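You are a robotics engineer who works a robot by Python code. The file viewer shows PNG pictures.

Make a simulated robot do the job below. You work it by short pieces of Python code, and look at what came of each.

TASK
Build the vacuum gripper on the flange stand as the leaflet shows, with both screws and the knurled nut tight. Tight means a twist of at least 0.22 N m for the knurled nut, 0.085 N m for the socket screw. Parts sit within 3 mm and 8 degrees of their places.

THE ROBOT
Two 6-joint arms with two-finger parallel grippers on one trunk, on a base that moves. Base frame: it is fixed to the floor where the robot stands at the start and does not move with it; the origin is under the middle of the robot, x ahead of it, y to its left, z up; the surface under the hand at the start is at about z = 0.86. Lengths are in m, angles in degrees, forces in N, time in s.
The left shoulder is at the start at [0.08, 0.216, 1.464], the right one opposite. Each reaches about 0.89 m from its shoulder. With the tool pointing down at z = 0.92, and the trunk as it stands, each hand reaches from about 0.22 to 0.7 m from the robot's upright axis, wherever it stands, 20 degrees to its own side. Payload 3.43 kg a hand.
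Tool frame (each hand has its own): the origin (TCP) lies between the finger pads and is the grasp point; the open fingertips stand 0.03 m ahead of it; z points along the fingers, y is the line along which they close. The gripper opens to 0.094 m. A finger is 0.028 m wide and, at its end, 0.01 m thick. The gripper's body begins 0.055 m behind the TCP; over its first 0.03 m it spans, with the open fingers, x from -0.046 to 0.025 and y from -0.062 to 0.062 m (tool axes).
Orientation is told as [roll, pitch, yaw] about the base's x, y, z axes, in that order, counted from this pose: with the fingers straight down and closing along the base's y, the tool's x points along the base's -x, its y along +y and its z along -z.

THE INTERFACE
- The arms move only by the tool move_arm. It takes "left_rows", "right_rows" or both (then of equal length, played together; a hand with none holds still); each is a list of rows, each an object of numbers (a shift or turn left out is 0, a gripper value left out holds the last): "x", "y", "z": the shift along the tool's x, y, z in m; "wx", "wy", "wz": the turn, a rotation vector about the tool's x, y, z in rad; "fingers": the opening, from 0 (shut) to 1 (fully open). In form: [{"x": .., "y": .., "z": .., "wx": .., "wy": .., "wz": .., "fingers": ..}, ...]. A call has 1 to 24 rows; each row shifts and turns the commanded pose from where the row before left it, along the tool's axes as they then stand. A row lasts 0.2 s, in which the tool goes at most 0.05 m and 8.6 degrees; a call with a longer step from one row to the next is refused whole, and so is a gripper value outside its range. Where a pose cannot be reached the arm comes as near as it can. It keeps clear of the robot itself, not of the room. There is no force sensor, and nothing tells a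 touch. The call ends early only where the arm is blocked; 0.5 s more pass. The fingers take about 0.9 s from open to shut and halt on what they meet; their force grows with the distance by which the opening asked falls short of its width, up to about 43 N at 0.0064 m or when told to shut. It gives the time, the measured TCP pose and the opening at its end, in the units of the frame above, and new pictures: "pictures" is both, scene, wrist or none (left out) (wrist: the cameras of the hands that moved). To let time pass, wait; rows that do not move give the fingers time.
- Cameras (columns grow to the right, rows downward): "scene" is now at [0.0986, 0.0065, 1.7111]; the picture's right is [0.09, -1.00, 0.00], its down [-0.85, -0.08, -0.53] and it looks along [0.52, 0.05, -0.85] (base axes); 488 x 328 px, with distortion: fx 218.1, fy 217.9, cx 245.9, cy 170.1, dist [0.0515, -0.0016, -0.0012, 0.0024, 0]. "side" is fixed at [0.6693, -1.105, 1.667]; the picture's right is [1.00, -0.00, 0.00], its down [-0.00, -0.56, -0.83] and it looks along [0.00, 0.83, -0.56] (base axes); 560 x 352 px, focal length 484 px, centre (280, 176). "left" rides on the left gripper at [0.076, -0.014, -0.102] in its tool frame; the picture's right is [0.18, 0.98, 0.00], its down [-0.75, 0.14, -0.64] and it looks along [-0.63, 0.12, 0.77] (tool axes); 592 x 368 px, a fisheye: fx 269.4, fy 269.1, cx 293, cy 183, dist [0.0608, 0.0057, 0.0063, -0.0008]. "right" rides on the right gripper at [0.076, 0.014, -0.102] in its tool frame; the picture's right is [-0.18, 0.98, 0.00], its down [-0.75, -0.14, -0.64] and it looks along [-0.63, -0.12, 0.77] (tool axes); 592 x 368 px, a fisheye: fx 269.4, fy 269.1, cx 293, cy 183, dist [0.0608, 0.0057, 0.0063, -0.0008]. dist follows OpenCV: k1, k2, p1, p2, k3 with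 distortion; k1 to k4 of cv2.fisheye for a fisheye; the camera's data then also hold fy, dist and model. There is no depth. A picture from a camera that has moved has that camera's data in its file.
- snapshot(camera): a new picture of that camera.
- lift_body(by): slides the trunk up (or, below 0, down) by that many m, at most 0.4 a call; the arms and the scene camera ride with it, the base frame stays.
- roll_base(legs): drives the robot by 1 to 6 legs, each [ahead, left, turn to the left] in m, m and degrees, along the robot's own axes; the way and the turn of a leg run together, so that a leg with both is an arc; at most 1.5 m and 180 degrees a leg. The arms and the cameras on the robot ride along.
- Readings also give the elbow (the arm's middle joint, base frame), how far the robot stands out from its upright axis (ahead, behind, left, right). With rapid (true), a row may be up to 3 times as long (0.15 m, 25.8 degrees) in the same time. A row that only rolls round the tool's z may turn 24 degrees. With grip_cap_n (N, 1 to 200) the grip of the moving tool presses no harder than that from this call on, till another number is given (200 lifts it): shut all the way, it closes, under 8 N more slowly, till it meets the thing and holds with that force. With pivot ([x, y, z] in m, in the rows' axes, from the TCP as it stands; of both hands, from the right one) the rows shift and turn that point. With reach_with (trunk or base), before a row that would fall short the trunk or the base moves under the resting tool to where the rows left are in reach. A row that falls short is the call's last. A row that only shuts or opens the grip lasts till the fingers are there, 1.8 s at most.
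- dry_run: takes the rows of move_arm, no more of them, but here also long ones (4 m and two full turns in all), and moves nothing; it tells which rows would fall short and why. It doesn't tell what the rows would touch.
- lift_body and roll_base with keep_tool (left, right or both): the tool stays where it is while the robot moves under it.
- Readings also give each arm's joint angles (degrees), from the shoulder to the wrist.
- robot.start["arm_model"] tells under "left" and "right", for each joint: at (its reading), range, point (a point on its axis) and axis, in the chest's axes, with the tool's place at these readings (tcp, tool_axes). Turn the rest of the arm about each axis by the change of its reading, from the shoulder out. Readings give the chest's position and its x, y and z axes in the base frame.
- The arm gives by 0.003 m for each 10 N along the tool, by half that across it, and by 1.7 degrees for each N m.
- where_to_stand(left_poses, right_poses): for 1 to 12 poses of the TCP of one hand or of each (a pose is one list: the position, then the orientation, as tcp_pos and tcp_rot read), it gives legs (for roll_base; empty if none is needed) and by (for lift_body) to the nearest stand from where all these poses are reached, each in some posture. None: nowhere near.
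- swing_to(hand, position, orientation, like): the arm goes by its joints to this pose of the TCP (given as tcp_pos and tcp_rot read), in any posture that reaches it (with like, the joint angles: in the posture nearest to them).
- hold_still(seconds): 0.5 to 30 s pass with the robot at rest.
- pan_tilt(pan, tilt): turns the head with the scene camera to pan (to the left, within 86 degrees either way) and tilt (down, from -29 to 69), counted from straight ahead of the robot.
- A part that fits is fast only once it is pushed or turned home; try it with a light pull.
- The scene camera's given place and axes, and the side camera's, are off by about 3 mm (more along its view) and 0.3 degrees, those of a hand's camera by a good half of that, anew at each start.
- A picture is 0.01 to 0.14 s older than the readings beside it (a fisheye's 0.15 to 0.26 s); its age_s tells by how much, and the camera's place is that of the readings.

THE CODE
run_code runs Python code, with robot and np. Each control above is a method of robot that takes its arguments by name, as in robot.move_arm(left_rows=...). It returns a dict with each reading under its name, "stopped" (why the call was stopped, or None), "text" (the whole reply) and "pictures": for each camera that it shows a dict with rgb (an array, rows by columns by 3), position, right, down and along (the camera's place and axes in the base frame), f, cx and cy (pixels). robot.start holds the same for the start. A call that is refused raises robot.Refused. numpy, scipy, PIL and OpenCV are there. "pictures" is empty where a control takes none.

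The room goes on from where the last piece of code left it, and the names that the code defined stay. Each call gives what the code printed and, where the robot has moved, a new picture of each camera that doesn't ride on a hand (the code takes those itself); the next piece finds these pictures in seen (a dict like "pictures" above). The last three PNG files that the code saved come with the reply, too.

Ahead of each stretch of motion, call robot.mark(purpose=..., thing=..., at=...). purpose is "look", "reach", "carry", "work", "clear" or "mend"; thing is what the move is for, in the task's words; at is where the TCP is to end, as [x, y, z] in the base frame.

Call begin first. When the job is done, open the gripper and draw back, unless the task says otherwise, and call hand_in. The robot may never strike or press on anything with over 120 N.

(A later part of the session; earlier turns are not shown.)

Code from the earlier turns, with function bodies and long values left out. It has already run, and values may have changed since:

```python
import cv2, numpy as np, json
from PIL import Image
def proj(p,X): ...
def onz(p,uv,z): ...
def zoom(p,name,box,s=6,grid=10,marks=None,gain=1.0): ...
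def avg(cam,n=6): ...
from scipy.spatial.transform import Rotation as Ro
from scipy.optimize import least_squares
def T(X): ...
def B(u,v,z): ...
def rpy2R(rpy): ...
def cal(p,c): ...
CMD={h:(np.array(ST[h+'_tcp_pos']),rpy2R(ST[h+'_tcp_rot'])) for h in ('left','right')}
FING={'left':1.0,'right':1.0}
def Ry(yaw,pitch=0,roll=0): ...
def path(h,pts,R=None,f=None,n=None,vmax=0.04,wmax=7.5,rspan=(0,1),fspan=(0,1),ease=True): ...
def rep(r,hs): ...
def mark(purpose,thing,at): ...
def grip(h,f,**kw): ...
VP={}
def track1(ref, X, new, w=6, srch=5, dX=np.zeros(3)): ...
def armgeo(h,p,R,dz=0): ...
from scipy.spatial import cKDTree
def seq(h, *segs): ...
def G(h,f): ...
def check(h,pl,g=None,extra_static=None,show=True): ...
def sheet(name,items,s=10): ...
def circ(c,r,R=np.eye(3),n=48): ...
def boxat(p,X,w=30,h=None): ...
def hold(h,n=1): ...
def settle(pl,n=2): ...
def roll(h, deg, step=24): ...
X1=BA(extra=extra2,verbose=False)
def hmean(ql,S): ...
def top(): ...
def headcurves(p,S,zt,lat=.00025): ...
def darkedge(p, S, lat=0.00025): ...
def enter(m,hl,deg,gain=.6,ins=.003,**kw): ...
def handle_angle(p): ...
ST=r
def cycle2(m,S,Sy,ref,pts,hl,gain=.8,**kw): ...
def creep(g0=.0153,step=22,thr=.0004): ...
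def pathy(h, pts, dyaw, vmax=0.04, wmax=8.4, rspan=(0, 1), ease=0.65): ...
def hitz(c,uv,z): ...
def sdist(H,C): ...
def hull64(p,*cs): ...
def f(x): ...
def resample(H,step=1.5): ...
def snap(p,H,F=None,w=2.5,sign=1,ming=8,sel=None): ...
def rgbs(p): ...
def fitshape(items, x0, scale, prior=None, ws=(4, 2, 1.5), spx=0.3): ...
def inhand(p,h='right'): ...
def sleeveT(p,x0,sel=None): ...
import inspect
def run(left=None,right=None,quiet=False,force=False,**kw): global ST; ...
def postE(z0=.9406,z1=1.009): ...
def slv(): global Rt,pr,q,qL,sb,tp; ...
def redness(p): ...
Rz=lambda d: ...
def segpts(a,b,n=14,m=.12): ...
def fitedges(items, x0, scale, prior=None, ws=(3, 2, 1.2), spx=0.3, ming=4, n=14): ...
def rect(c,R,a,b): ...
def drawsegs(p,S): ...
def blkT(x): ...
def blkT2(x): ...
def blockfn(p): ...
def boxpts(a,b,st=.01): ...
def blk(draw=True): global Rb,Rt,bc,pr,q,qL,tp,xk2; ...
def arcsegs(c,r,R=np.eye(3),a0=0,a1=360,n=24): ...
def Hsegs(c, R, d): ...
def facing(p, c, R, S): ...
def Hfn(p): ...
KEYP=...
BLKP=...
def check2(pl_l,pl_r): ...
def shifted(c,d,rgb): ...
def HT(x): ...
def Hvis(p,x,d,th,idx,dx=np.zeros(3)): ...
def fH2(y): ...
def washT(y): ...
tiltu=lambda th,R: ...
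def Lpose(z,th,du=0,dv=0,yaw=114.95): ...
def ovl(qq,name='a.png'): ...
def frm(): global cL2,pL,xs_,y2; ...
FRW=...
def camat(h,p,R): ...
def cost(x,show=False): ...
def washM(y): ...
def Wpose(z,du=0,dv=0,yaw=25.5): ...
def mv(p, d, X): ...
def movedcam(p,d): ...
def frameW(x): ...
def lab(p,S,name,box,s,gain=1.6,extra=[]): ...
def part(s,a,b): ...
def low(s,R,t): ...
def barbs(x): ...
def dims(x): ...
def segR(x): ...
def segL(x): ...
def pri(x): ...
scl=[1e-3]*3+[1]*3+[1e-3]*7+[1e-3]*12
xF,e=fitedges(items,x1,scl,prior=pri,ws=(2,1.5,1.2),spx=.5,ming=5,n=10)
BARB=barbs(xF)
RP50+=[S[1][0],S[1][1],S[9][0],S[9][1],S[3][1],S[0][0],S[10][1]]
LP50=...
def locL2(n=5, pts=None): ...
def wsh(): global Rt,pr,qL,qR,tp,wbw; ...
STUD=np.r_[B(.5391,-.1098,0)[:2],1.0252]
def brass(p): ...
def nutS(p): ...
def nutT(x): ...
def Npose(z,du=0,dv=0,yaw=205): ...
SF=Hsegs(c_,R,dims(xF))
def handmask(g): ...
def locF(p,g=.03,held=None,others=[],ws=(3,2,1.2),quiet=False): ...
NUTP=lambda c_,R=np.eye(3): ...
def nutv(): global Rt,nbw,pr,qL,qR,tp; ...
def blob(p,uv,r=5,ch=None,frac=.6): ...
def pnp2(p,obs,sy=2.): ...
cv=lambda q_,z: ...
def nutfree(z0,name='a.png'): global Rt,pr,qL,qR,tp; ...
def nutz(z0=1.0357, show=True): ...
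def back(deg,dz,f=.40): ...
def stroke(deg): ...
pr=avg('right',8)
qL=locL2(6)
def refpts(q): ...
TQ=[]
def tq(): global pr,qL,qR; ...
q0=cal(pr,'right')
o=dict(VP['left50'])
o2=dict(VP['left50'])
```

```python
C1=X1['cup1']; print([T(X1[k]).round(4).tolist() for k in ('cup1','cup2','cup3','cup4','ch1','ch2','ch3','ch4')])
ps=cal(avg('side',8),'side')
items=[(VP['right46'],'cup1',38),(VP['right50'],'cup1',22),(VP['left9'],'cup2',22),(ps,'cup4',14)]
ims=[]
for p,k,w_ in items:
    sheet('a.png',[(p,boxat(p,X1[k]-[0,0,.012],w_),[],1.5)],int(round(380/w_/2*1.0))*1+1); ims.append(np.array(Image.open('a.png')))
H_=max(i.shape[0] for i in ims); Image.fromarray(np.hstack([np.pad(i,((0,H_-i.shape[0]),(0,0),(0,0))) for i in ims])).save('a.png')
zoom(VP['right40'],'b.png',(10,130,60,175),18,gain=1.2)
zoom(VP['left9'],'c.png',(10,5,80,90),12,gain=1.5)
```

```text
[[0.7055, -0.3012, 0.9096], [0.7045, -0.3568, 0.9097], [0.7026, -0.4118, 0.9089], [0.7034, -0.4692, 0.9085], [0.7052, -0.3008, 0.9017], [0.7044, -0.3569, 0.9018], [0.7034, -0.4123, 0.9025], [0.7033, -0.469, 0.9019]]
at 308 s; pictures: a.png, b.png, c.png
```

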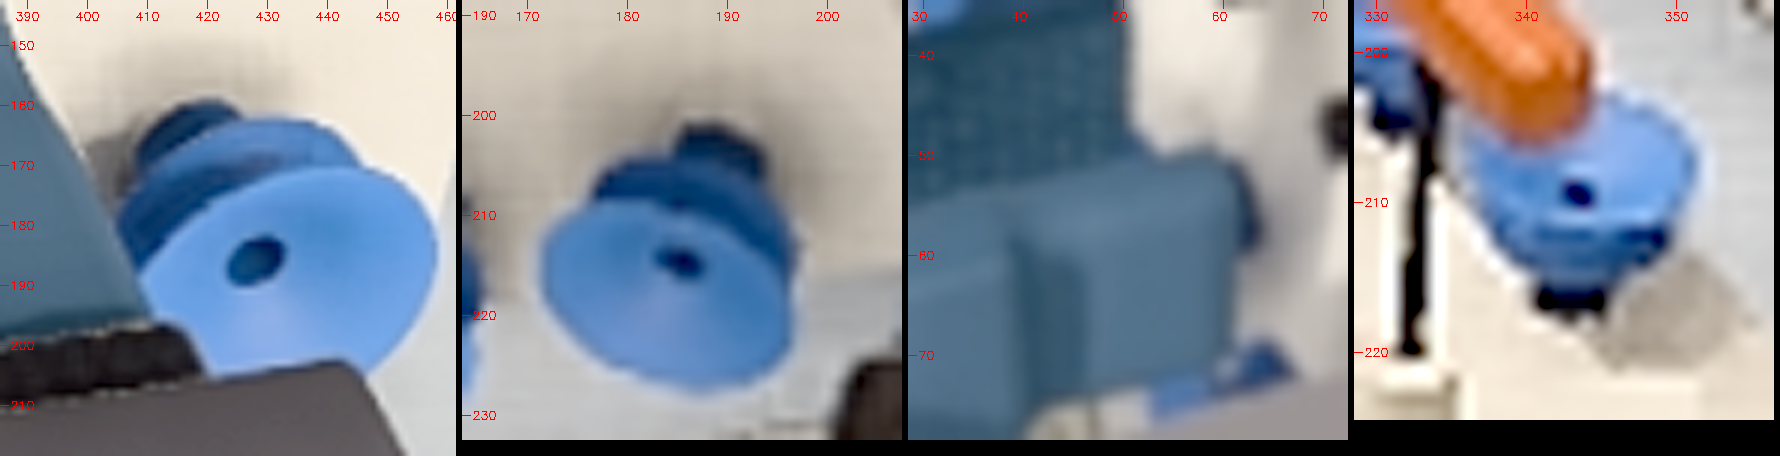

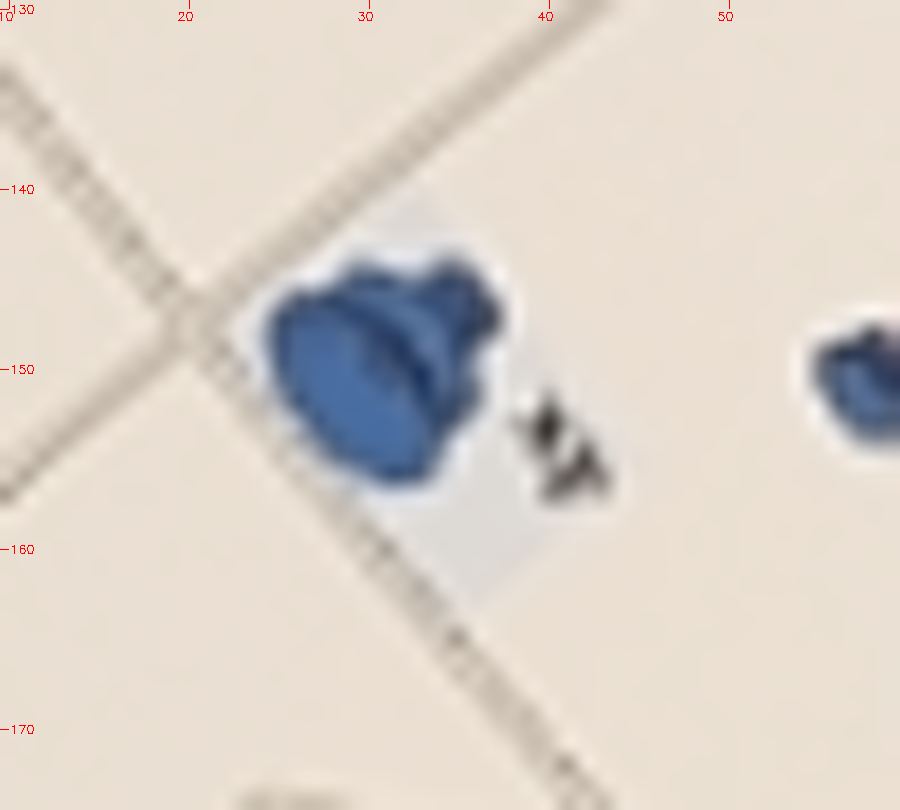

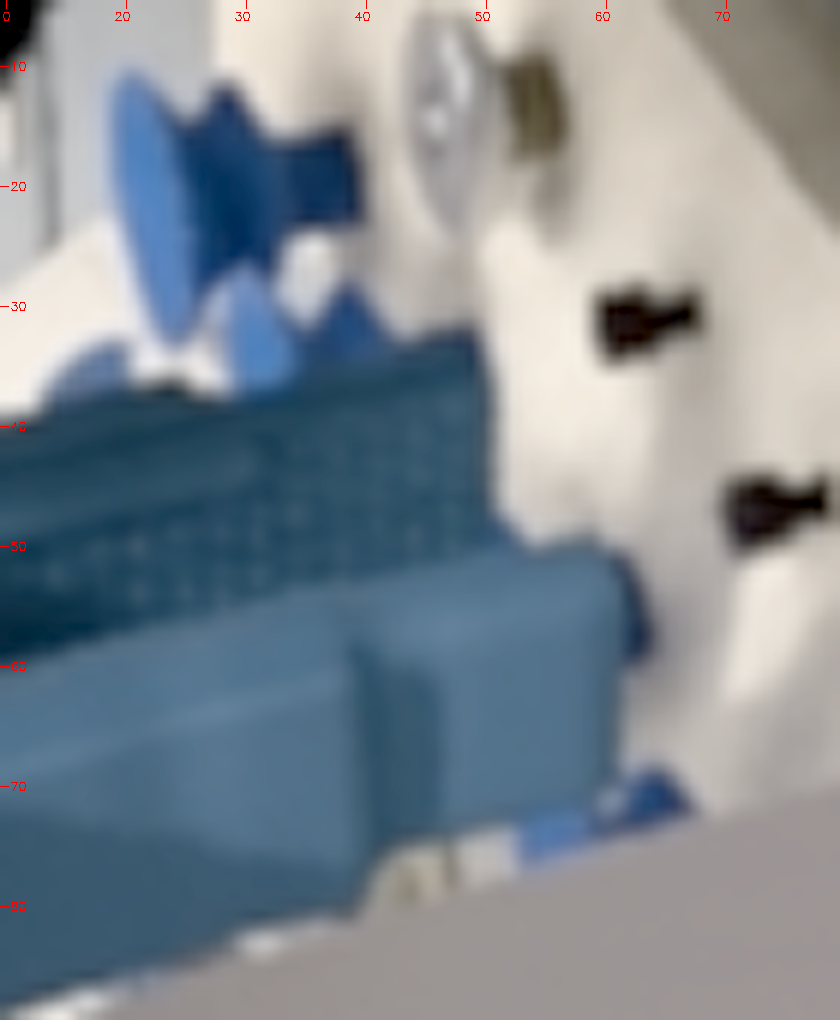

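```python
def blue(p):
    a=p['rgb'].astype(float); return 200*(a[...,2]-a[...,0])/(a[...,0]+a[...,2]+20)
CUP={}
for k,vs in (('cup1',['right45','right40','right50','right8']),('cup2',['right40','right50','right8']),('cup3',['right45','right40','right50']),('cup4',['right40','right50','right9'])):
    def mk(p):
        d=p['position']-X1[k]; az=np.degrees(np.arctan2(d[1],d[0]))
        return lambda x:arcsegs(x[:3],x[3],a0=az+70,a1=az+290,n=12)+arcsegs(x[:3],x[3],a0=az-60,a1=az+60,n=6)
    x,e=fitedges([(VP[v],mk(VP[v])) for v in vs],np.r_[X1[k],.018],[1e-3]*4,ws=(3,2,1.2),n=3); CUP[k]=x[:3]; print(k,T(x[:3]),round(x[3],4))
R1=tiltu(6,Ry(25.5)); rimT=np.array([0,0,.016])
for k in BARB:
    for R in (Ry(25.5),R1): 
        a=armgeo('right',BARB[k]+[0,0,.05],R); b=armgeo('right',BARB[k]+[0,0,.033],R); print(k,'j6 %.1f D %.3f'%(a['j6'],b['D']),end='   ')
    print()
pc=CUP['cup1']-R1@rimT; ph=pc+[0,0,.022]
NUTW=np.vstack([circ(np.r_[STUD[:2],z],.015,n=24) for z in (1.016,1.024,1.031)])
sv=FING['right']; FING['right']=.49
plR=settle(path('right',[CMD['right'][0]+B(.025,0,.014),B(.62,-.15,1.07),B(.685,-.26,1.0),ph+[0,0,.018],ph],R=R1,vmax=.042),2)
check('right',plR,extra_static=[FRW,BLKP,KEYP,NUTW]); FING['right']=sv; print(armgeo('right',pc,R1)['D'])
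```

```text
cup1 [ 0.7059 -0.3018  0.9098] 0.0201
cup2 [ 0.7048 -0.358   0.9101] 0.0201
cup3 [ 0.7046 -0.4144  0.9095] 0.0202
cup4 [ 0.7047 -0.4708  0.9085] 0.0202
NL j6 101.1 D 0.632   NL j6 99.6 D 0.621   
FL j6 89.2 D 0.676   FL j6 89.7 D 0.664   
NR j6 113.4 D 0.542   NR j6 110.4 D 0.529   
FR j6 107.3 D 0.592   FR j6 104.6 D 0.578   
[[  0.553  -0.107   1.059  26.93    0.074   0.006 100.73    0.617]
 [  0.573  -0.113   1.066  26.82    0.09    0.013 100.271   0.622]
 [  0.598  -0.131   1.069  26.679   0.119   0.015  99.688   0.625]
 [  0.623  -0.153   1.07   26.517   0.151   0.027  98.84    0.627]
 [  0.644  -0.179   1.06   26.341   0.181   0.043  96.907   0.628]
 [  0.661  -0.209   1.04   26.161   0.21    0.058  93.658   0.631]
 [  0.675  -0.239   1.016  25.985   0.229   0.072  89.639   0.636]
 [  0.688  -0.266   0.996  25.822   0.252   0.076  85.672   0.642]
 [  0.7    -0.293   0.98   25.681   0.275   0.086  82.086   0.648]
 [  0.704  -0.302   0.963  25.571   0.28    0.088  78.22    0.655]
 [  0.704  -0.302   0.948  25.5     0.277   0.085  74.302   0.662]
 [  0.704  -0.302   0.948  25.5     0.277   0.085  74.302   0.662]
 [  0.704  -0.302   0.948  25.5     0.277   0.085  74.302   0.662]]
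0.6741911546731034
at 308 s; pictures: none, as the robot has not moved
```

```python
mark('clear','knurled nut',CMD['right'][0]+B(.08,-.04,.02))
run(right=seq('right',G('right',.57)),grip_cap_n=20)
pr=avg('right',6); pL=avg('left',6); qR0=cal(pr,'right'); qL0=locL2(6,pts=LP50[3:5]+[X1['cNL'],X1['cFL']])
lab(qR0,SF[:12],'a.png',(130,10,440,220),5,extra=[proj(qR0,b[None]) for b in BARB.values()])
lab(qL0,SF[:12],'b.png',(50,0,210,200),6,extra=[proj(qL0,b[None]) for b in BARB.values()])
```

```text
right T [ 0.5374 -0.1102  1.0508] rot [0.0, 0.1, 27.5] gap 0.0537 err mm [-2.5 -1.   0.7] deg [-0.   0.1  0.5] q [-48.0, 35.5, 0.0, 65.5, 0.1, -101.0, 46.5]
t 309.3 stopped None trunk [-0.838, 0.002]
left picture shift [ 0.26 -0.3 ]
at 309 s; pictures: scene, side, a.png, b.png
```

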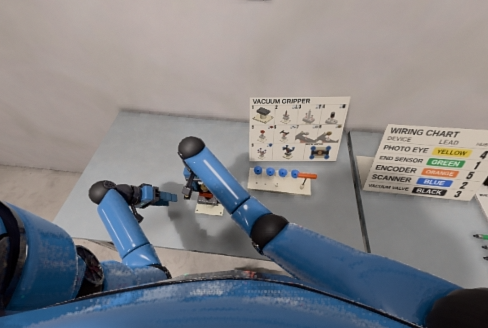

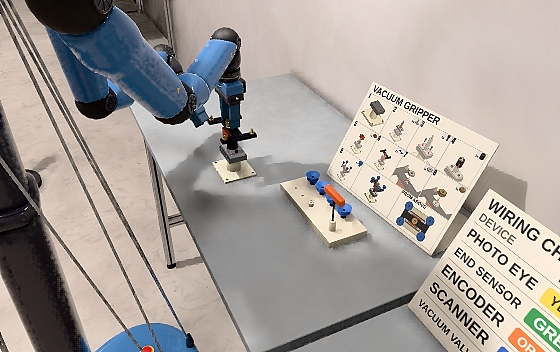

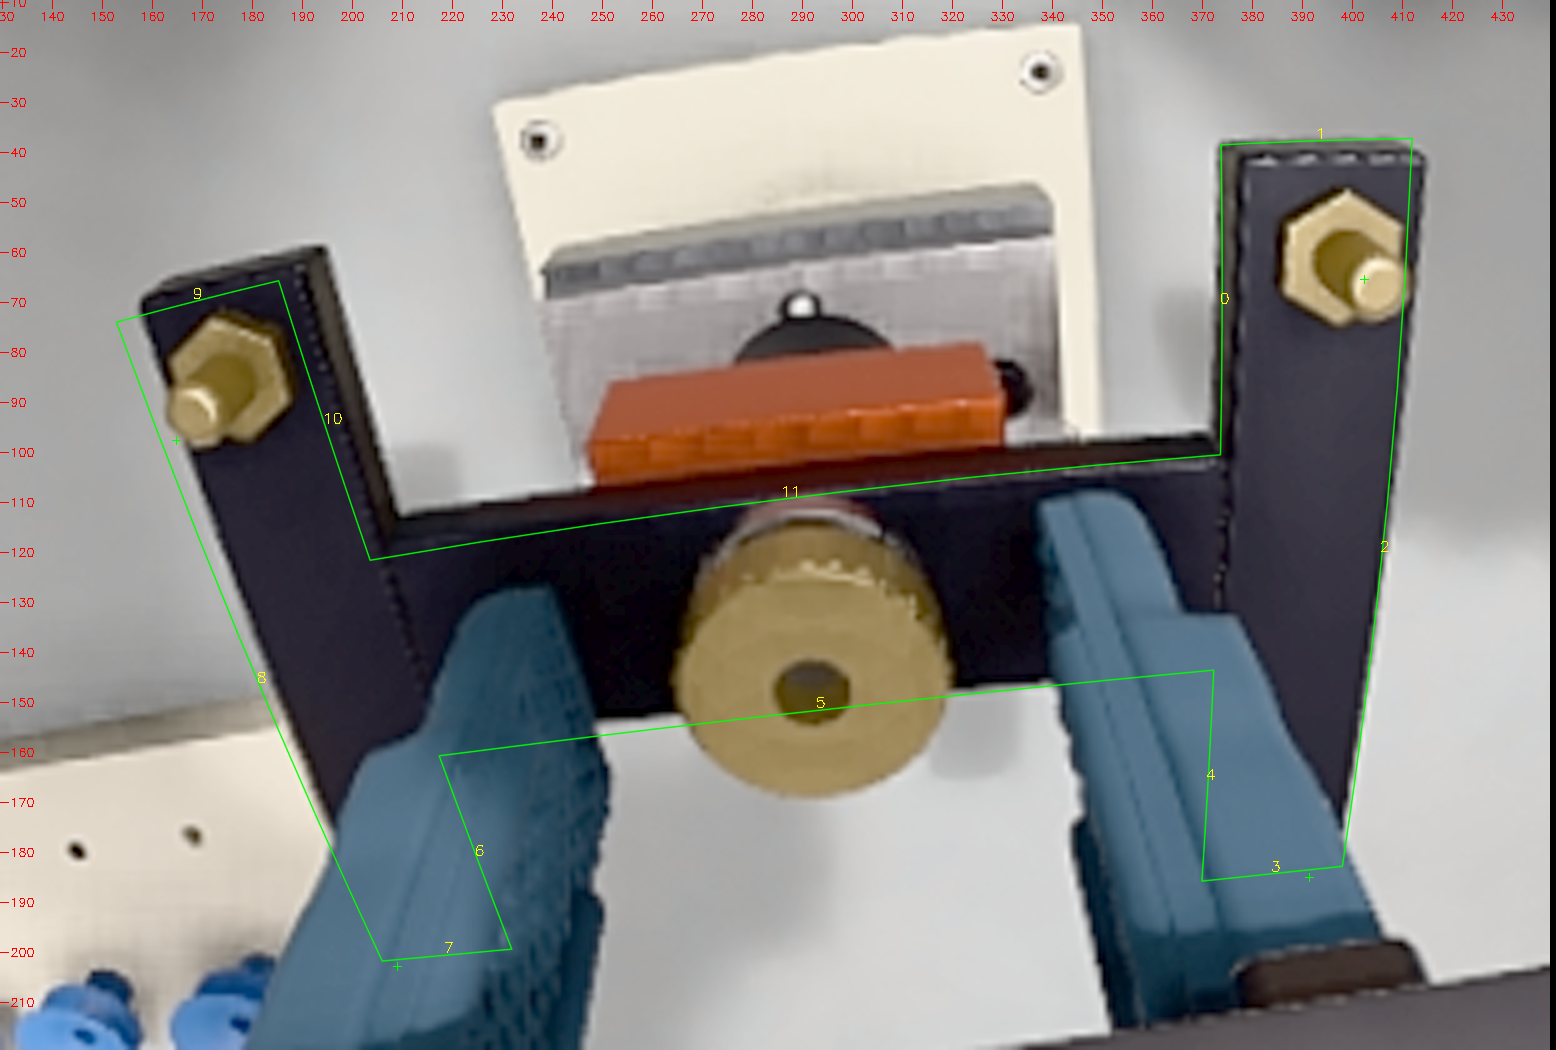

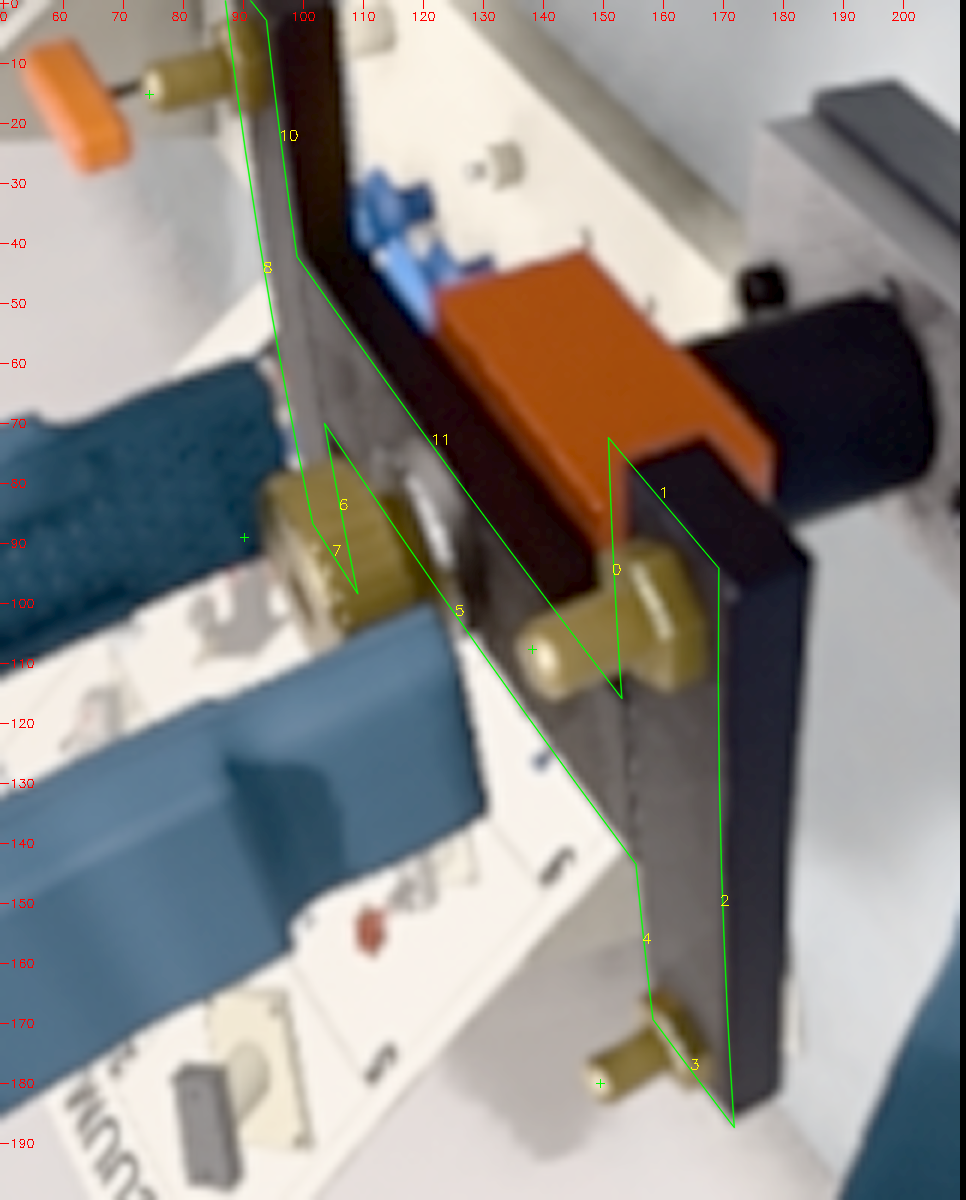

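```python
xF_old=xF.copy()
PR_={'NL':(405.0,67.4),'NR':(168.4,91.6)}; PL_={'NL':(139.6,109.9),'FL':(148.9,179.6),'NR':(75.1,13.8)}; BRr={'bNR':(237.2,37.8),'bNL':(337.6,24.0)}
BW={'bNR':RP50[3],'bNL':RP50[4]}
def pri(x):
    b=barbs(x); cr=movedcam(qR0,x[13:19]); cl=movedcam(qL0,x[19:25]); r=[]
    for k,uv in PR_.items(): r+=list((proj(cr,b[k][None])[0]-uv)/.3)
    for k,uv in PL_.items(): r+=list((proj(cl,b[k][None])[0]-uv)/.2)
    for k,uv in BRr.items(): r+=list((proj(cr,BW[k][None])[0]-uv)/.3)
    r+=list((proj(cr,np.r_[STUD[:2],1.0311][None])[0]-(292.3,147.9))/.3)
    return np.r_[r,x[13:16]/.0015,x[16:19]/.003,x[19:22]/.0002,x[22:25]/.0005,x[4:6]/.5,(x[:3]-xF_old[:3])/.0006,(x[6:13]-xF_old[6:13])/.0001]
def segR(x):
    c_,R=frameW(x); S=Hsegs(c_,R,dims(x)); t=x[12]
    return [low(part(S[0],0,.9),R,t),low(S[1],R,t),part(S[2],0,.85),part(S[5],.27,.33),part(S[5],.7,.8),part(S[8],.3,.7),low(S[9],R,t),low(part(S[10],0,.9),R,t),low(part(S[11],0,.2),R,t),low(part(S[11],.85,1),R,t)]
def segL(x):
    c_,R=frameW(x); S=Hsegs(c_,R,dims(x)); t=x[12]
    return [low(part(S[2],0,.8),R,t),low(part(S[2],.1,1),R,t),S[2],part(S[5],0,.2),part(S[8],.55,.8),low(part(S[10],.3,1),R,t),part(S[10],.3,1),part(S[11],0,.25),low(part(S[1],.6,1),R,t),part(S[4],.3,1)]
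x0=np.r_[xF[:13],np.zeros(12)]; x1=least_squares(pri,x0,x_scale=scl).x
items=[(qR0,lambda x:[(mv(qR0,x[13:19],a),mv(qR0,x[13:19],b)) for a,b in segR(x)]),(qL0,lambda x:[(mv(qL0,x[19:25],a),mv(qL0,x[19:25],b)) for a,b in segL(x)])]
xF,e=fitedges(items,x1,scl,prior=pri,ws=(2,1.5,1.2),spx=.5,ming=5,n=10)
print(T(xF[:3]),np.round(xF[3:6],2),np.round(xF[6:13]*1e3,2),'camR',np.round(xF[13:19]*1e3,1),'camL',np.round(xF[19:25]*1e3,1)); print([x[3] for x in e]); print(np.round(pri(xF)[:16],1))
qR=movedcam(qR0,xF[13:19]); qL=movedcam(qL0,xF[19:25]); VP['right70']=qR; VP['left70']=qL; VP['left50_old']=VP['left50']; VP['left50']=qL
BARB=barbs(xF); print({k:np.round(T(v),4).tolist() for k,v in BARB.items()})
c_,RF=frameW(xF); SF=Hsegs(c_,RF,dims(xF))
LP50=LP50[3:5]+[X1['cNL'],X1['cFL'],SF[1][0],SF[1][1],SF[2][1],onz(qL,np.array([176.5,47.5]),.945)[0],onz(qL,np.array([146.,41.5]),.977)[0]]
def Rc(yaw,th): return Ry(yaw)@Ro.from_euler('y',-th,degrees=True).as_matrix()
R1=Rc(85,7); print(T(R1[:,2]))
pc=CUP['cup1']-R1@rimT; ph=pc+[0,0,.023]
plR=settle(path('right',[CMD['right'][0]+B(.025,0,.016),B(.615,-.15,1.072),B(.685,-.26,1.0),ph+[0,0,.018],ph],R=R1,vmax=.042,rspan=(.22,.95),wmax=8.3),2)
check('right',plR,extra_static=[FRW,BLKP,KEYP,NUTW]); print(armgeo('right',pc,R1)['D'])
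```

```text
[ 0.5394 -0.1104  1.0099] [113.31   0.18  -0.24] [62.58 39.82 14.24 51.57 72.98 51.02  9.09] camR [ 0.5 -1.5  1.2  1.4 -0.5  2.9] camL [-0.1  0.1 -0.   0.  -0.   0.1]
[0.03, -0.01, 0.1, -0.21, -0.16, 0.12, -0.06, 0.04, -0.15, -0.16, 0.1, -0.07, -0.24, -0.08, -0.08, 0.07, -0.11, -0.39, -0.14, -0.43]
[-0.8  0.1  0.   3.9  0.2  0.5  2.3  0.7 -0.5  0.3  0.3  0.9  0.2 -0.5  0.1 -0.3]
{'NL': [0.502, -0.0464, 1.0245], 'FL': [0.5816, -0.0494, 1.0242], 'NR': [0.4972, -0.1714, 1.024], 'FR': [0.5768, -0.1745, 1.0237]}
[ 0.0619  0.105  -0.9925]
[[  0.55   -0.107   1.058  27.      0.07    0.007 101.012   0.617]
 [  0.565  -0.109   1.066  27.      0.082   0.014 100.949   0.621]
 [  0.584  -0.122   1.07   27.      0.101   0.016 100.784   0.624]
 [  0.606  -0.141   1.072  29.732   0.128   0.018 100.547   0.625]
 [  0.625  -0.161   1.07   37.24    0.152   0.033  99.612   0.624]
 [  0.643  -0.184   1.059  45.168   0.177   0.031  97.412   0.625]
 [  0.658  -0.209   1.042  53.238   0.203   0.036  94.172   0.627]
 [  0.671  -0.233   1.021  61.175   0.231   0.049  90.411   0.632]
 [  0.683  -0.256   1.003  68.699   0.247   0.065  86.763   0.637]
 [  0.695  -0.281   0.989  75.53    0.265   0.085  83.786   0.643]
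 [  0.703  -0.3     0.975  81.383   0.281   0.09   80.916   0.648]
 [  0.705  -0.303   0.962  85.      0.283   0.075  77.715   0.655]
 [  0.705  -0.303   0.949  85.      0.282   0.068  74.514   0.662]
 [  0.705  -0.303   0.949  85.      0.282   0.068  74.514   0.662]
 [  0.705  -0.303   0.949  85.      0.282   0.068  74.514   0.662]]
0.6742618806314694
at 309 s; pictures: none, as the robot has not moved
```

```python
mark('reach','suction cup 1',pc)
run(right=plR)
pr=avg('right',6); cR2=inhand(pr)
def cupS(x,R0,parts=('far','near','hole','bell','stem')):
    # x: rim centre in the tool frame (3), lean about x and y (deg); the cup's axis points along +z from rim to stem
    R=R0@Ro.from_euler('xy',x[3:5],degrees=True).as_matrix(); c_=x[:3]; ax=R[:,2]; S=[]
    if 'far' in parts: S+=arcsegs(c_,CD[0],R,a0=135,a1=225,n=8)
    if 'sides' in parts: S+=arcsegs(c_,CD[0],R,a0=60,a1=130,n=5)+arcsegs(c_,CD[0],R,a0=230,a1=300,n=5)
    if 'near' in parts: S+=arcsegs(c_,CD[0],R,a0=-50,a1=50,n=8)
    if 'hole' in parts: S+=arcsegs(c_+ax*CD[1],CD[2],R,n=8)
    if 'bell' in parts: S+=arcsegs(c_+ax*CD[3],CD[4],R,a0=-40,a1=40,n=6)
    if 'stem' in parts: S+=arcsegs(c_+ax*CD[5],CD[6],R,a0=-40,a1=40,n=4)
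    return S
CD=np.array([.020,.008,.0035,.014,.016,.030,.007])
R0=CMD['right'][1].T@np.diag([1,-1,-1.]); R0=Ro.align_vectors([R0[:,2]],[[0,0,1]])[0].as_matrix()
x0=np.r_[CMD['right'][1].T@(CUP['cup1']-CMD['right'][0]),0,0]; print(x0)
sheet('a.png',[(cR2,np.array([225,80,365,190]),drawsegs(cR2,cupS(x0,R0,('far','near','hole','bell','stem','sides'))),1.2)],9)
Image.fromarray(cv2.resize(pr['rgb'],None,fx=2,fy=2,interpolation=cv2.INTER_CUBIC)).save('b.png'); VP['right71']=cal(pr,'right')
```

```text
right T [ 0.7073 -0.303   0.9488] rot [0.3, -7.1, 85.5] gap 0.0537 err mm [2.4 0.5 0.1] deg [0.1 0.3 0.5] q [-20.6, 39.7, 0.0, 39.1, 4.9, -73.4, -40.0]
t 312.5 stopped None trunk [-0.838, 0.002]
[0.0028 0.     0.0388 0.     0.    ]
at 313 s; pictures: scene, side, a.png, b.png
```

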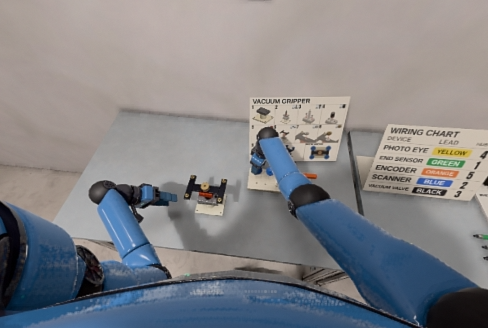

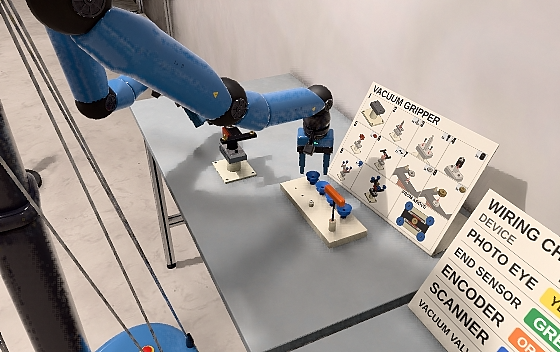

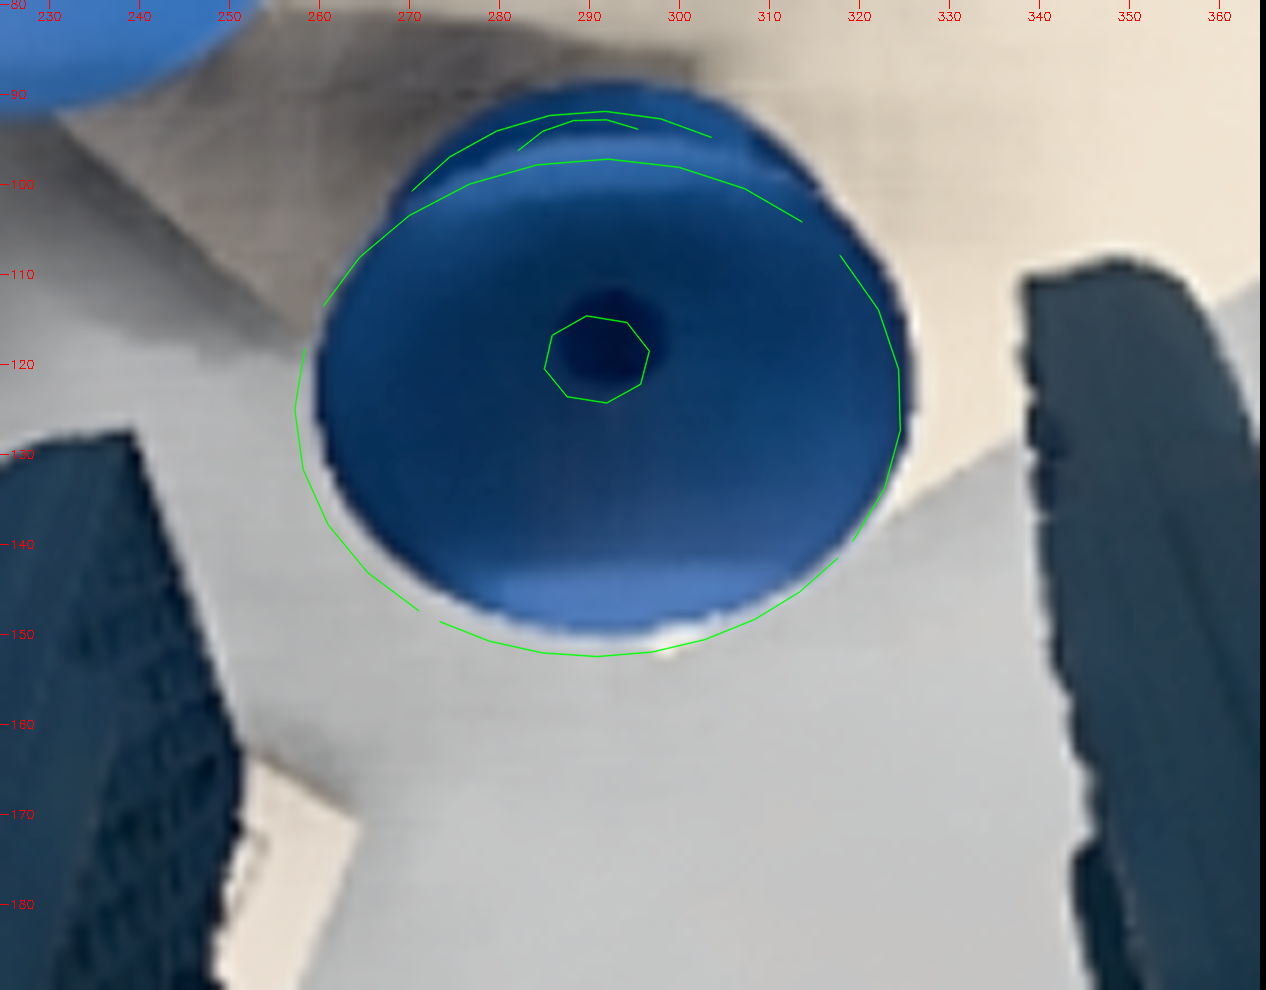

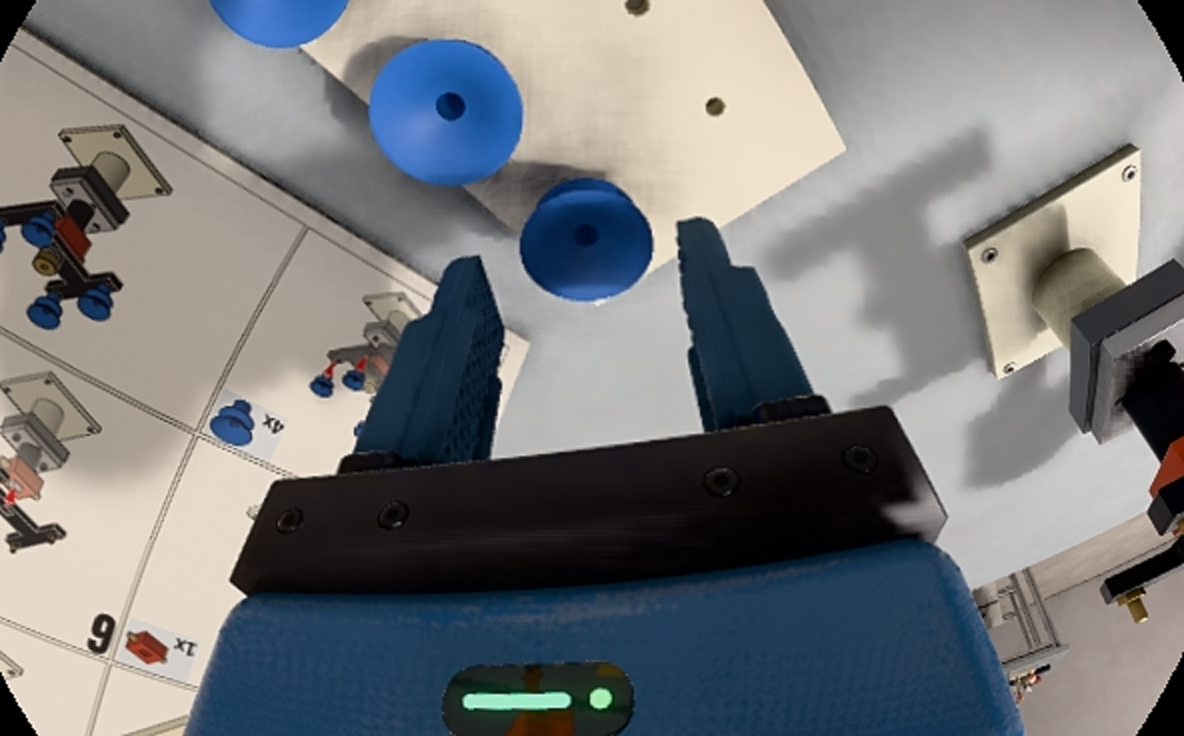

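```python
def fitcup(c,x0,R0,parts,sig=(.3,.3),ws=(4,3,2,1.2),free=(),zs=None):
    global CD
    fr=list(free); CD0=CD.copy()
    def fn(x):
        CD[fr]=x[5:]; return cupS(x[:5],R0,parts)
    x,e=fitedges([(c,fn)],np.r_[x0,CD[fr]],[1e-3]*3+[1,1]+[1e-3]*len(fr),prior=lambda x:np.r_[x[3:5]/np.array(sig),(x[5:]-CD0[fr])/.003,0 if zs is None else (x[2]-zs[0])/zs[1]],ws=ws,n=3)
    CD[fr]=x[5:]; print('cup',np.round(x[:3]*1e3,2),np.round(x[3:5],2),np.round(CD*1e3,2),'rms',np.round(np.sqrt(np.mean([a[3]**2 for a in e])),2)); return x[:5]
CD[0]=.0201
xc=fitcup(cR2,x0+[.0016,.001,0,0,0],R0,('far','near','hole','sides','bell'),free=(1,2,4))
sheet('a.png',[(cR2,np.array([245,80,345,160]),drawsegs(cR2,cupS(xc,R0,('far','near','hole','bell','sides'))),1.2)],9)
```

```text
cup [ 3.47  1.26 40.47] [ 0.31 -0.25] [20.1   7.93  3.9  14.   16.82 30.    7.  ] rms 0.18
at 313 s; pictures: a.png
```

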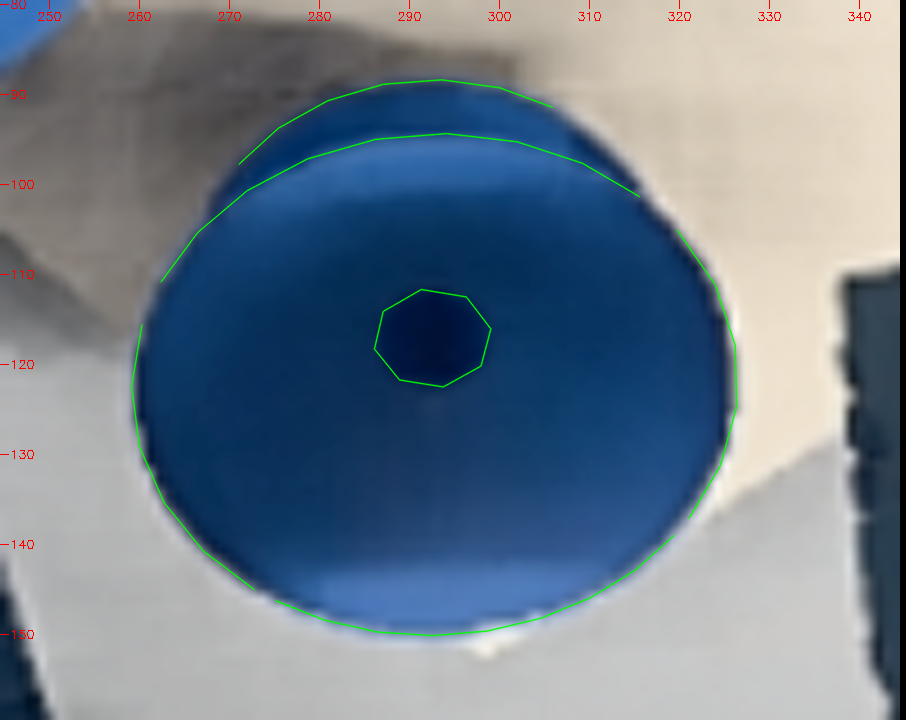

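```python
Rk=CMD['right'][1]; p=CMD['right'][0]+Rk@(xc[:3]-rimT); print(armgeo('right',p,Rk)['D'])
run(right=settle(path('right',[p],n=4),2))
pr=avg('right',6); cR2=inhand(pr); xc1=fitcup(cR2,np.r_[rimT,0,0],R0,('far','near','hole','bell'))
sheet('a.png',[(cR2,np.array([235,90,350,190]),drawsegs(cR2,cupS(xc1,R0)),1.3)],9)
```

```text
0.6742668579867267
right T [ 0.7029 -0.3029  0.9246] rot [0.3, -7.1, 85.5] gap 0.0537 err mm [-0.7  0.4  0.6] deg [172.5 -14.3  -0.4] q [-20.8, 42.5, 0.0, 29.0, 5.1, -66.2, -40.4]
t 313.8 stopped None trunk [-0.838, 0.002]
cup [-1.51 -1.75 15.36] [ 0.07 -1.25] [20.1   7.93  3.9  14.   16.82 30.    7.  ] rms 0.37
at 314 s; pictures: scene, side, a.png
```

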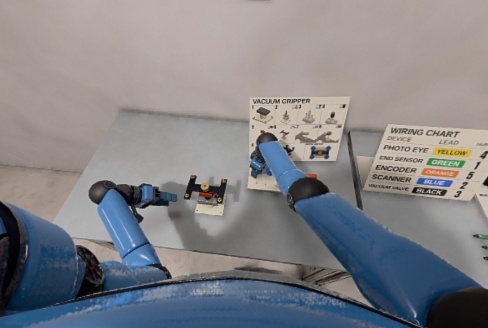

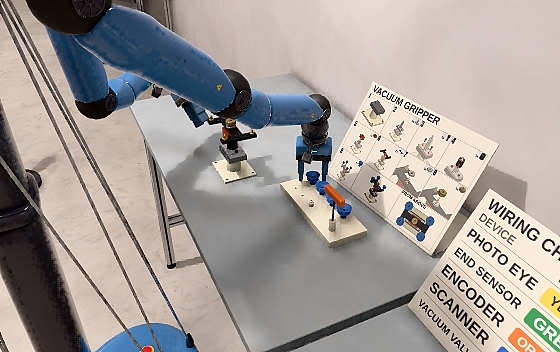

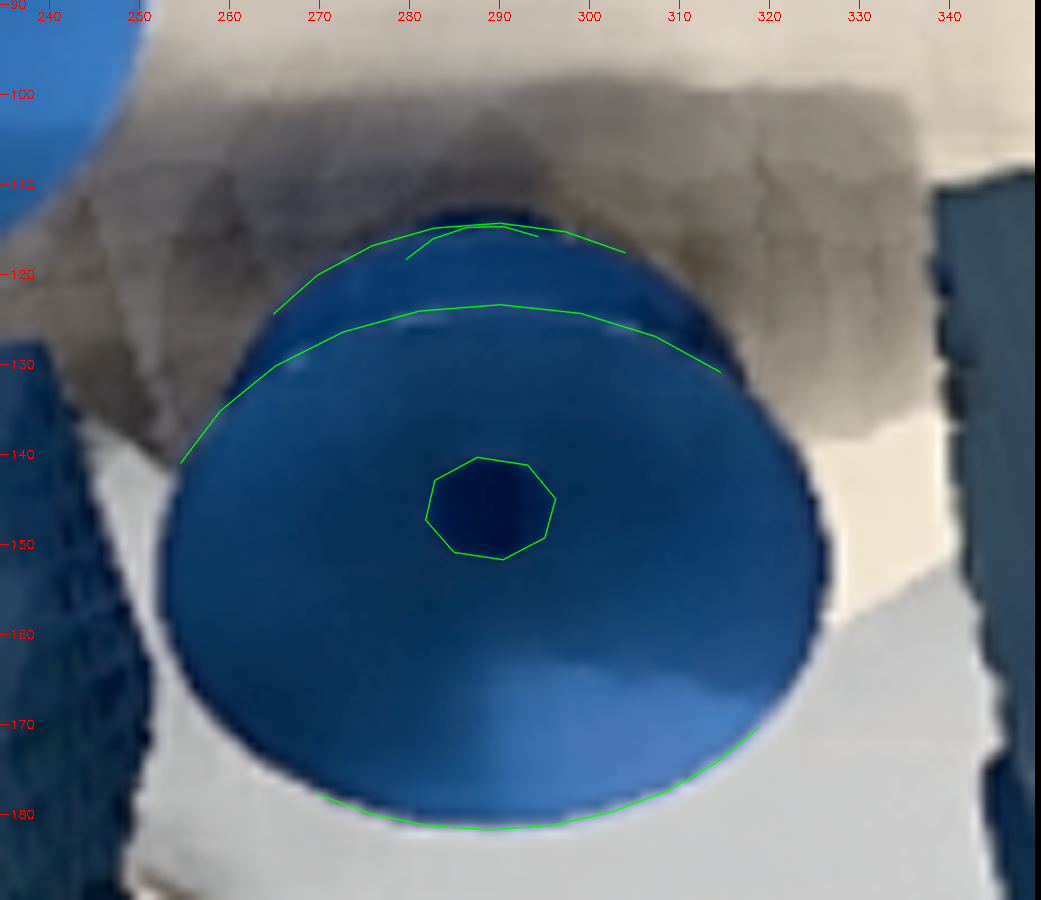

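```python
RC0=R0.copy(); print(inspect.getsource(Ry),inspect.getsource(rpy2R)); R0=np.diag([-1.,1,-1]); print(np.abs(Rc(85,7)-CMD['right'][1]).max()); rep(ST,['right'])
Rk=CMD['right'][1]; p=CMD['right'][0]+Rk@np.array([-.0011,-.0013,0])
run(right=settle([(p,Rk,None)],3))
pr=avg('right',6); cR2=inhand(pr); xc1=fitcup(cR2,np.r_[rimT,0,0],RC0,('far','near','hole','sides'))
```

```text
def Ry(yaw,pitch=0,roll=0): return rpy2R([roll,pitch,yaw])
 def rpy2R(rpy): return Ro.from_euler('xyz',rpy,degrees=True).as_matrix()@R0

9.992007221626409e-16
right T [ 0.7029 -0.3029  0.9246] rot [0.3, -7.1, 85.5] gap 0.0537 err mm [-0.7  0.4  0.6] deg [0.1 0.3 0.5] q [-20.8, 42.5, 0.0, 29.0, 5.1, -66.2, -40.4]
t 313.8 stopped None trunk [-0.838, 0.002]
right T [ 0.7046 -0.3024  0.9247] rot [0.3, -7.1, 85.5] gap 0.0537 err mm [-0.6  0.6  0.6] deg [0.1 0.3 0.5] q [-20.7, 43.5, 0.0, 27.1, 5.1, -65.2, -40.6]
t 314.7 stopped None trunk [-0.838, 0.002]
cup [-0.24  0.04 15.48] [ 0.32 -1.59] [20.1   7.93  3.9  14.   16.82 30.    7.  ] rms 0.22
at 315 s; pictures: scene, side
```

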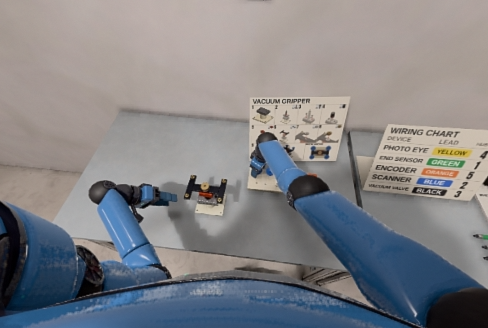

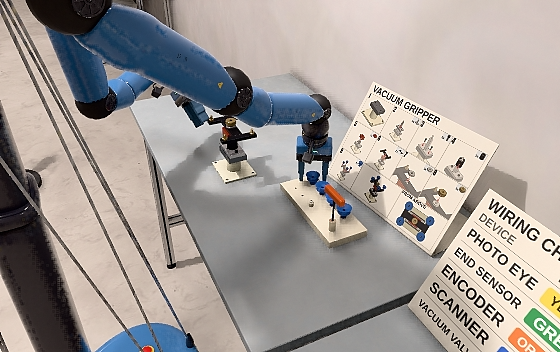

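```python
cRef=cR2
xcA=fitcup(cR2,xc1*[1,1,1,0,0],RC0,('far','near','hole','sides','bell'),sig=(.05,.05),free=(1,2,4))
grip('right',0.0,grip_cap_n=20)
pr=avg('right',6); cR2=inhand(pr); xcB=fitcup(cR2,xcA,RC0,('far','near','hole','bell'),sig=(3,3),zs=(xcA[2],.0005))
sheet('a.png',[(cRef,np.array([245,95,340,190]),drawsegs(cRef,cupS(xcA,RC0)),1.4),(cR2,np.array([245,95,340,190]),drawsegs(cR2,cupS(xcB,RC0)),1.4)],8)
```

```text
cup [ 0.45  0.18 14.37] [ 0.01 -0.24] [20.1   7.52  3.74 14.   16.66 30.    7.  ] rms 0.36
right T [ 0.7048 -0.3021  0.9245] rot [0.3, -7.0, 85.5] gap 0.0377 err mm [-0.4  0.9  0.4] deg [0.  0.3 0.5] q [-20.8, 43.9, 0.0, 26.1, 5.1, -64.8, -40.6]
t 316.3 stopped None trunk [-0.838, 0.002]
cup [ 0.03 -0.05 14.71] [-1.3  -0.61] [20.1   7.52  3.74 14.   16.66 30.    7.  ] rms 0.21
at 316 s; pictures: scene, side, a.png
```

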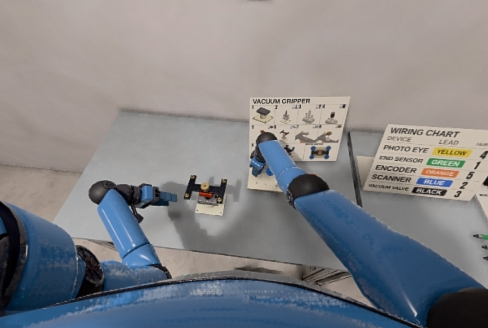

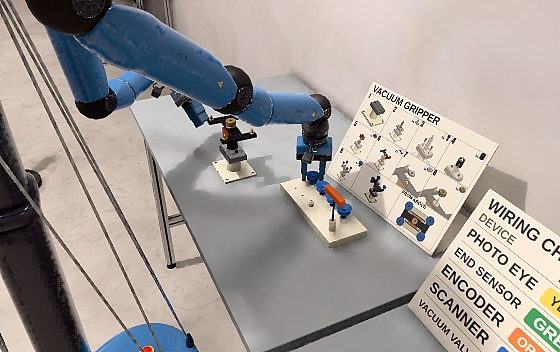

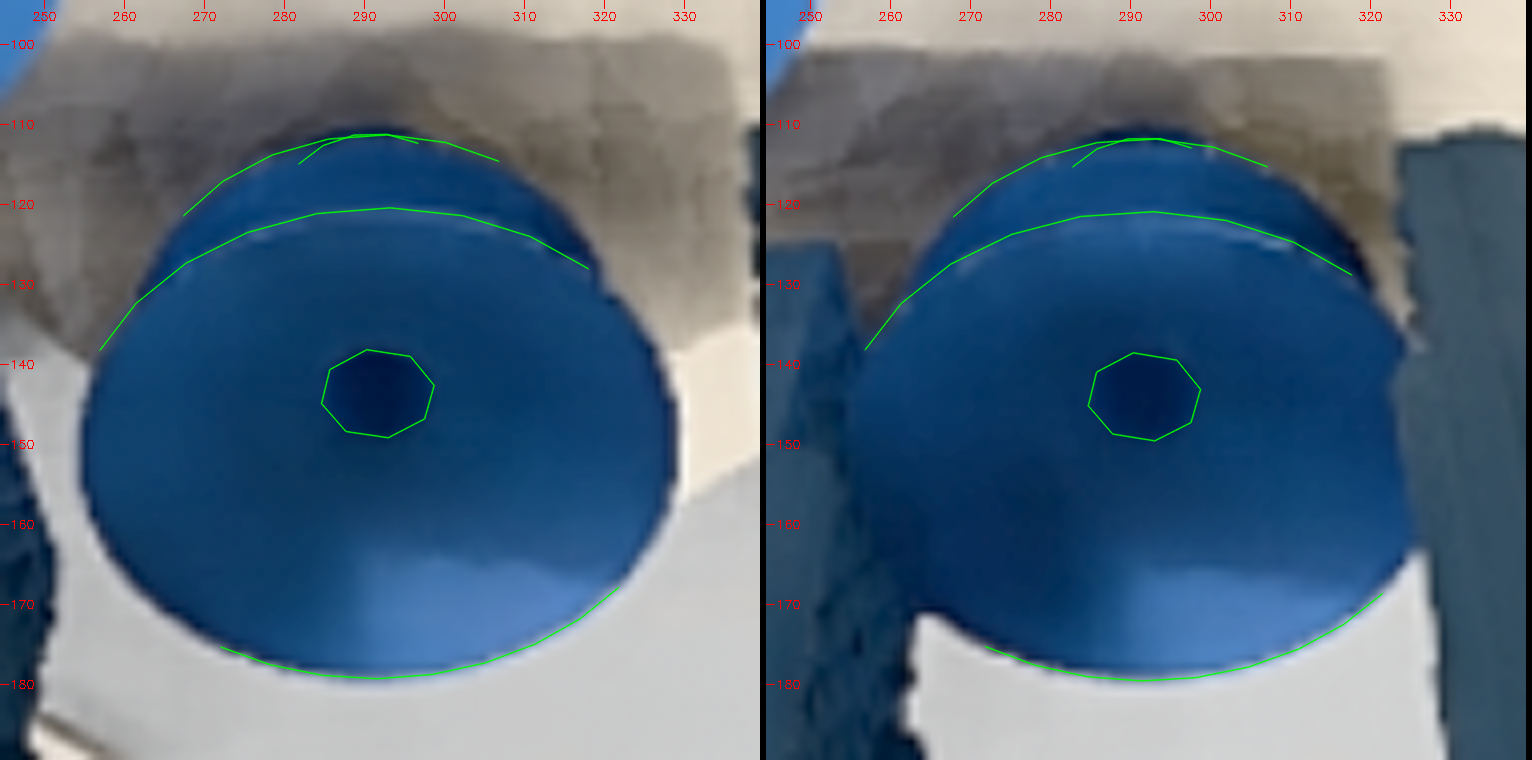

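```python
def stemT(x,RC):
    ax=(RC@Ro.from_euler('xy',x[3:5],degrees=True).as_matrix())[:,2]; return x[:3]+ax*CD[5],ax
xcB[3:5]=0; sT,axT=stemT(xcB,RC0); print(sT,axT)
def cuppts(x,RC): 
    s,ax=stemT(x,RC); return np.vstack([circ(x[:3]+ax*d,r,RC,n=16) for d,r in ((0,.02),(.014,.0167),(.022,.007),(.03,.007))])
def clear_of(pl,P_,obs): 
    k=cKDTree(np.vstack(obs)); return np.round([k.query(p+P_@R.T)[0].min() for p,R,_ in pl],3)
Rk=CMD['right'][1]; ph=BARB['NR']+[0,0,.005]-Rk@sT
plR=settle(path('right',[CMD['right'][0]+[0,0,.028],B(.65,-.275,1.02),B(.56,-.225,1.076),ph+B(.008,-.007,.008),ph],vmax=.04),3)
o=check('right',plR,g=.038,extra_static=[FRW,BLKP,KEYP,NUTW],show=False); print(clear_of(plR,cuppts(xcB,RC0),[FRW,BLKP,NUTW]),np.round(o[:,6]))
mark('carry','suction cup 1',ph-[0,0,.015])
run(right=plR)
pr=avg('right',6); qL=locL2(6); cR2=inhand(pr); xcC=fitcup(cR2,xcB,RC0,('far','near','hole','bell'),sig=(3,3),zs=(xcA[2],.0005))
Image.fromarray(cv2.resize(pr['rgb'],None,fx=2,fy=2,interpolation=cv2.INTER_CUBIC)).save('b.png')
zoom(qL,'a.png',(0,0,130,90),10,gain=1.3)
```

```text
[ 0.0037 -0.      0.0445] [ 0.1219 -0.      0.9925]
rows 15 min other hand 0.137 static 0.019; j6 max 110 D max 0.668
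[0.165 0.157 0.139 0.112 0.085 0.062 0.044 0.035 0.022 0.012 0.013 0.005 0.005 0.005 0.005] [ 71.  77.  83.  90.  95. 101. 105. 108. 109. 109. 110. 108. 108. 108. 108.]
right T [ 0.4939 -0.1749  1.0751] rot [0.4, -7.0, 85.5] gap 0.0375 err mm [-2.4 -1.9  1.5] deg [0.  0.4 0.5] q [-46.0, 19.3, 0.0, 95.9, 2.1, -108.4, -12.6]
t 319.4 stopped None trunk [-0.838, 0.002]
cup [ 0.44  0.04 13.9 ] [-1.31 -0.27] [20.1   7.52  3.74 14.   16.66 30.    7.  ] rms 0.26
at 319 s; pictures: scene, side, b.png, a.png
```

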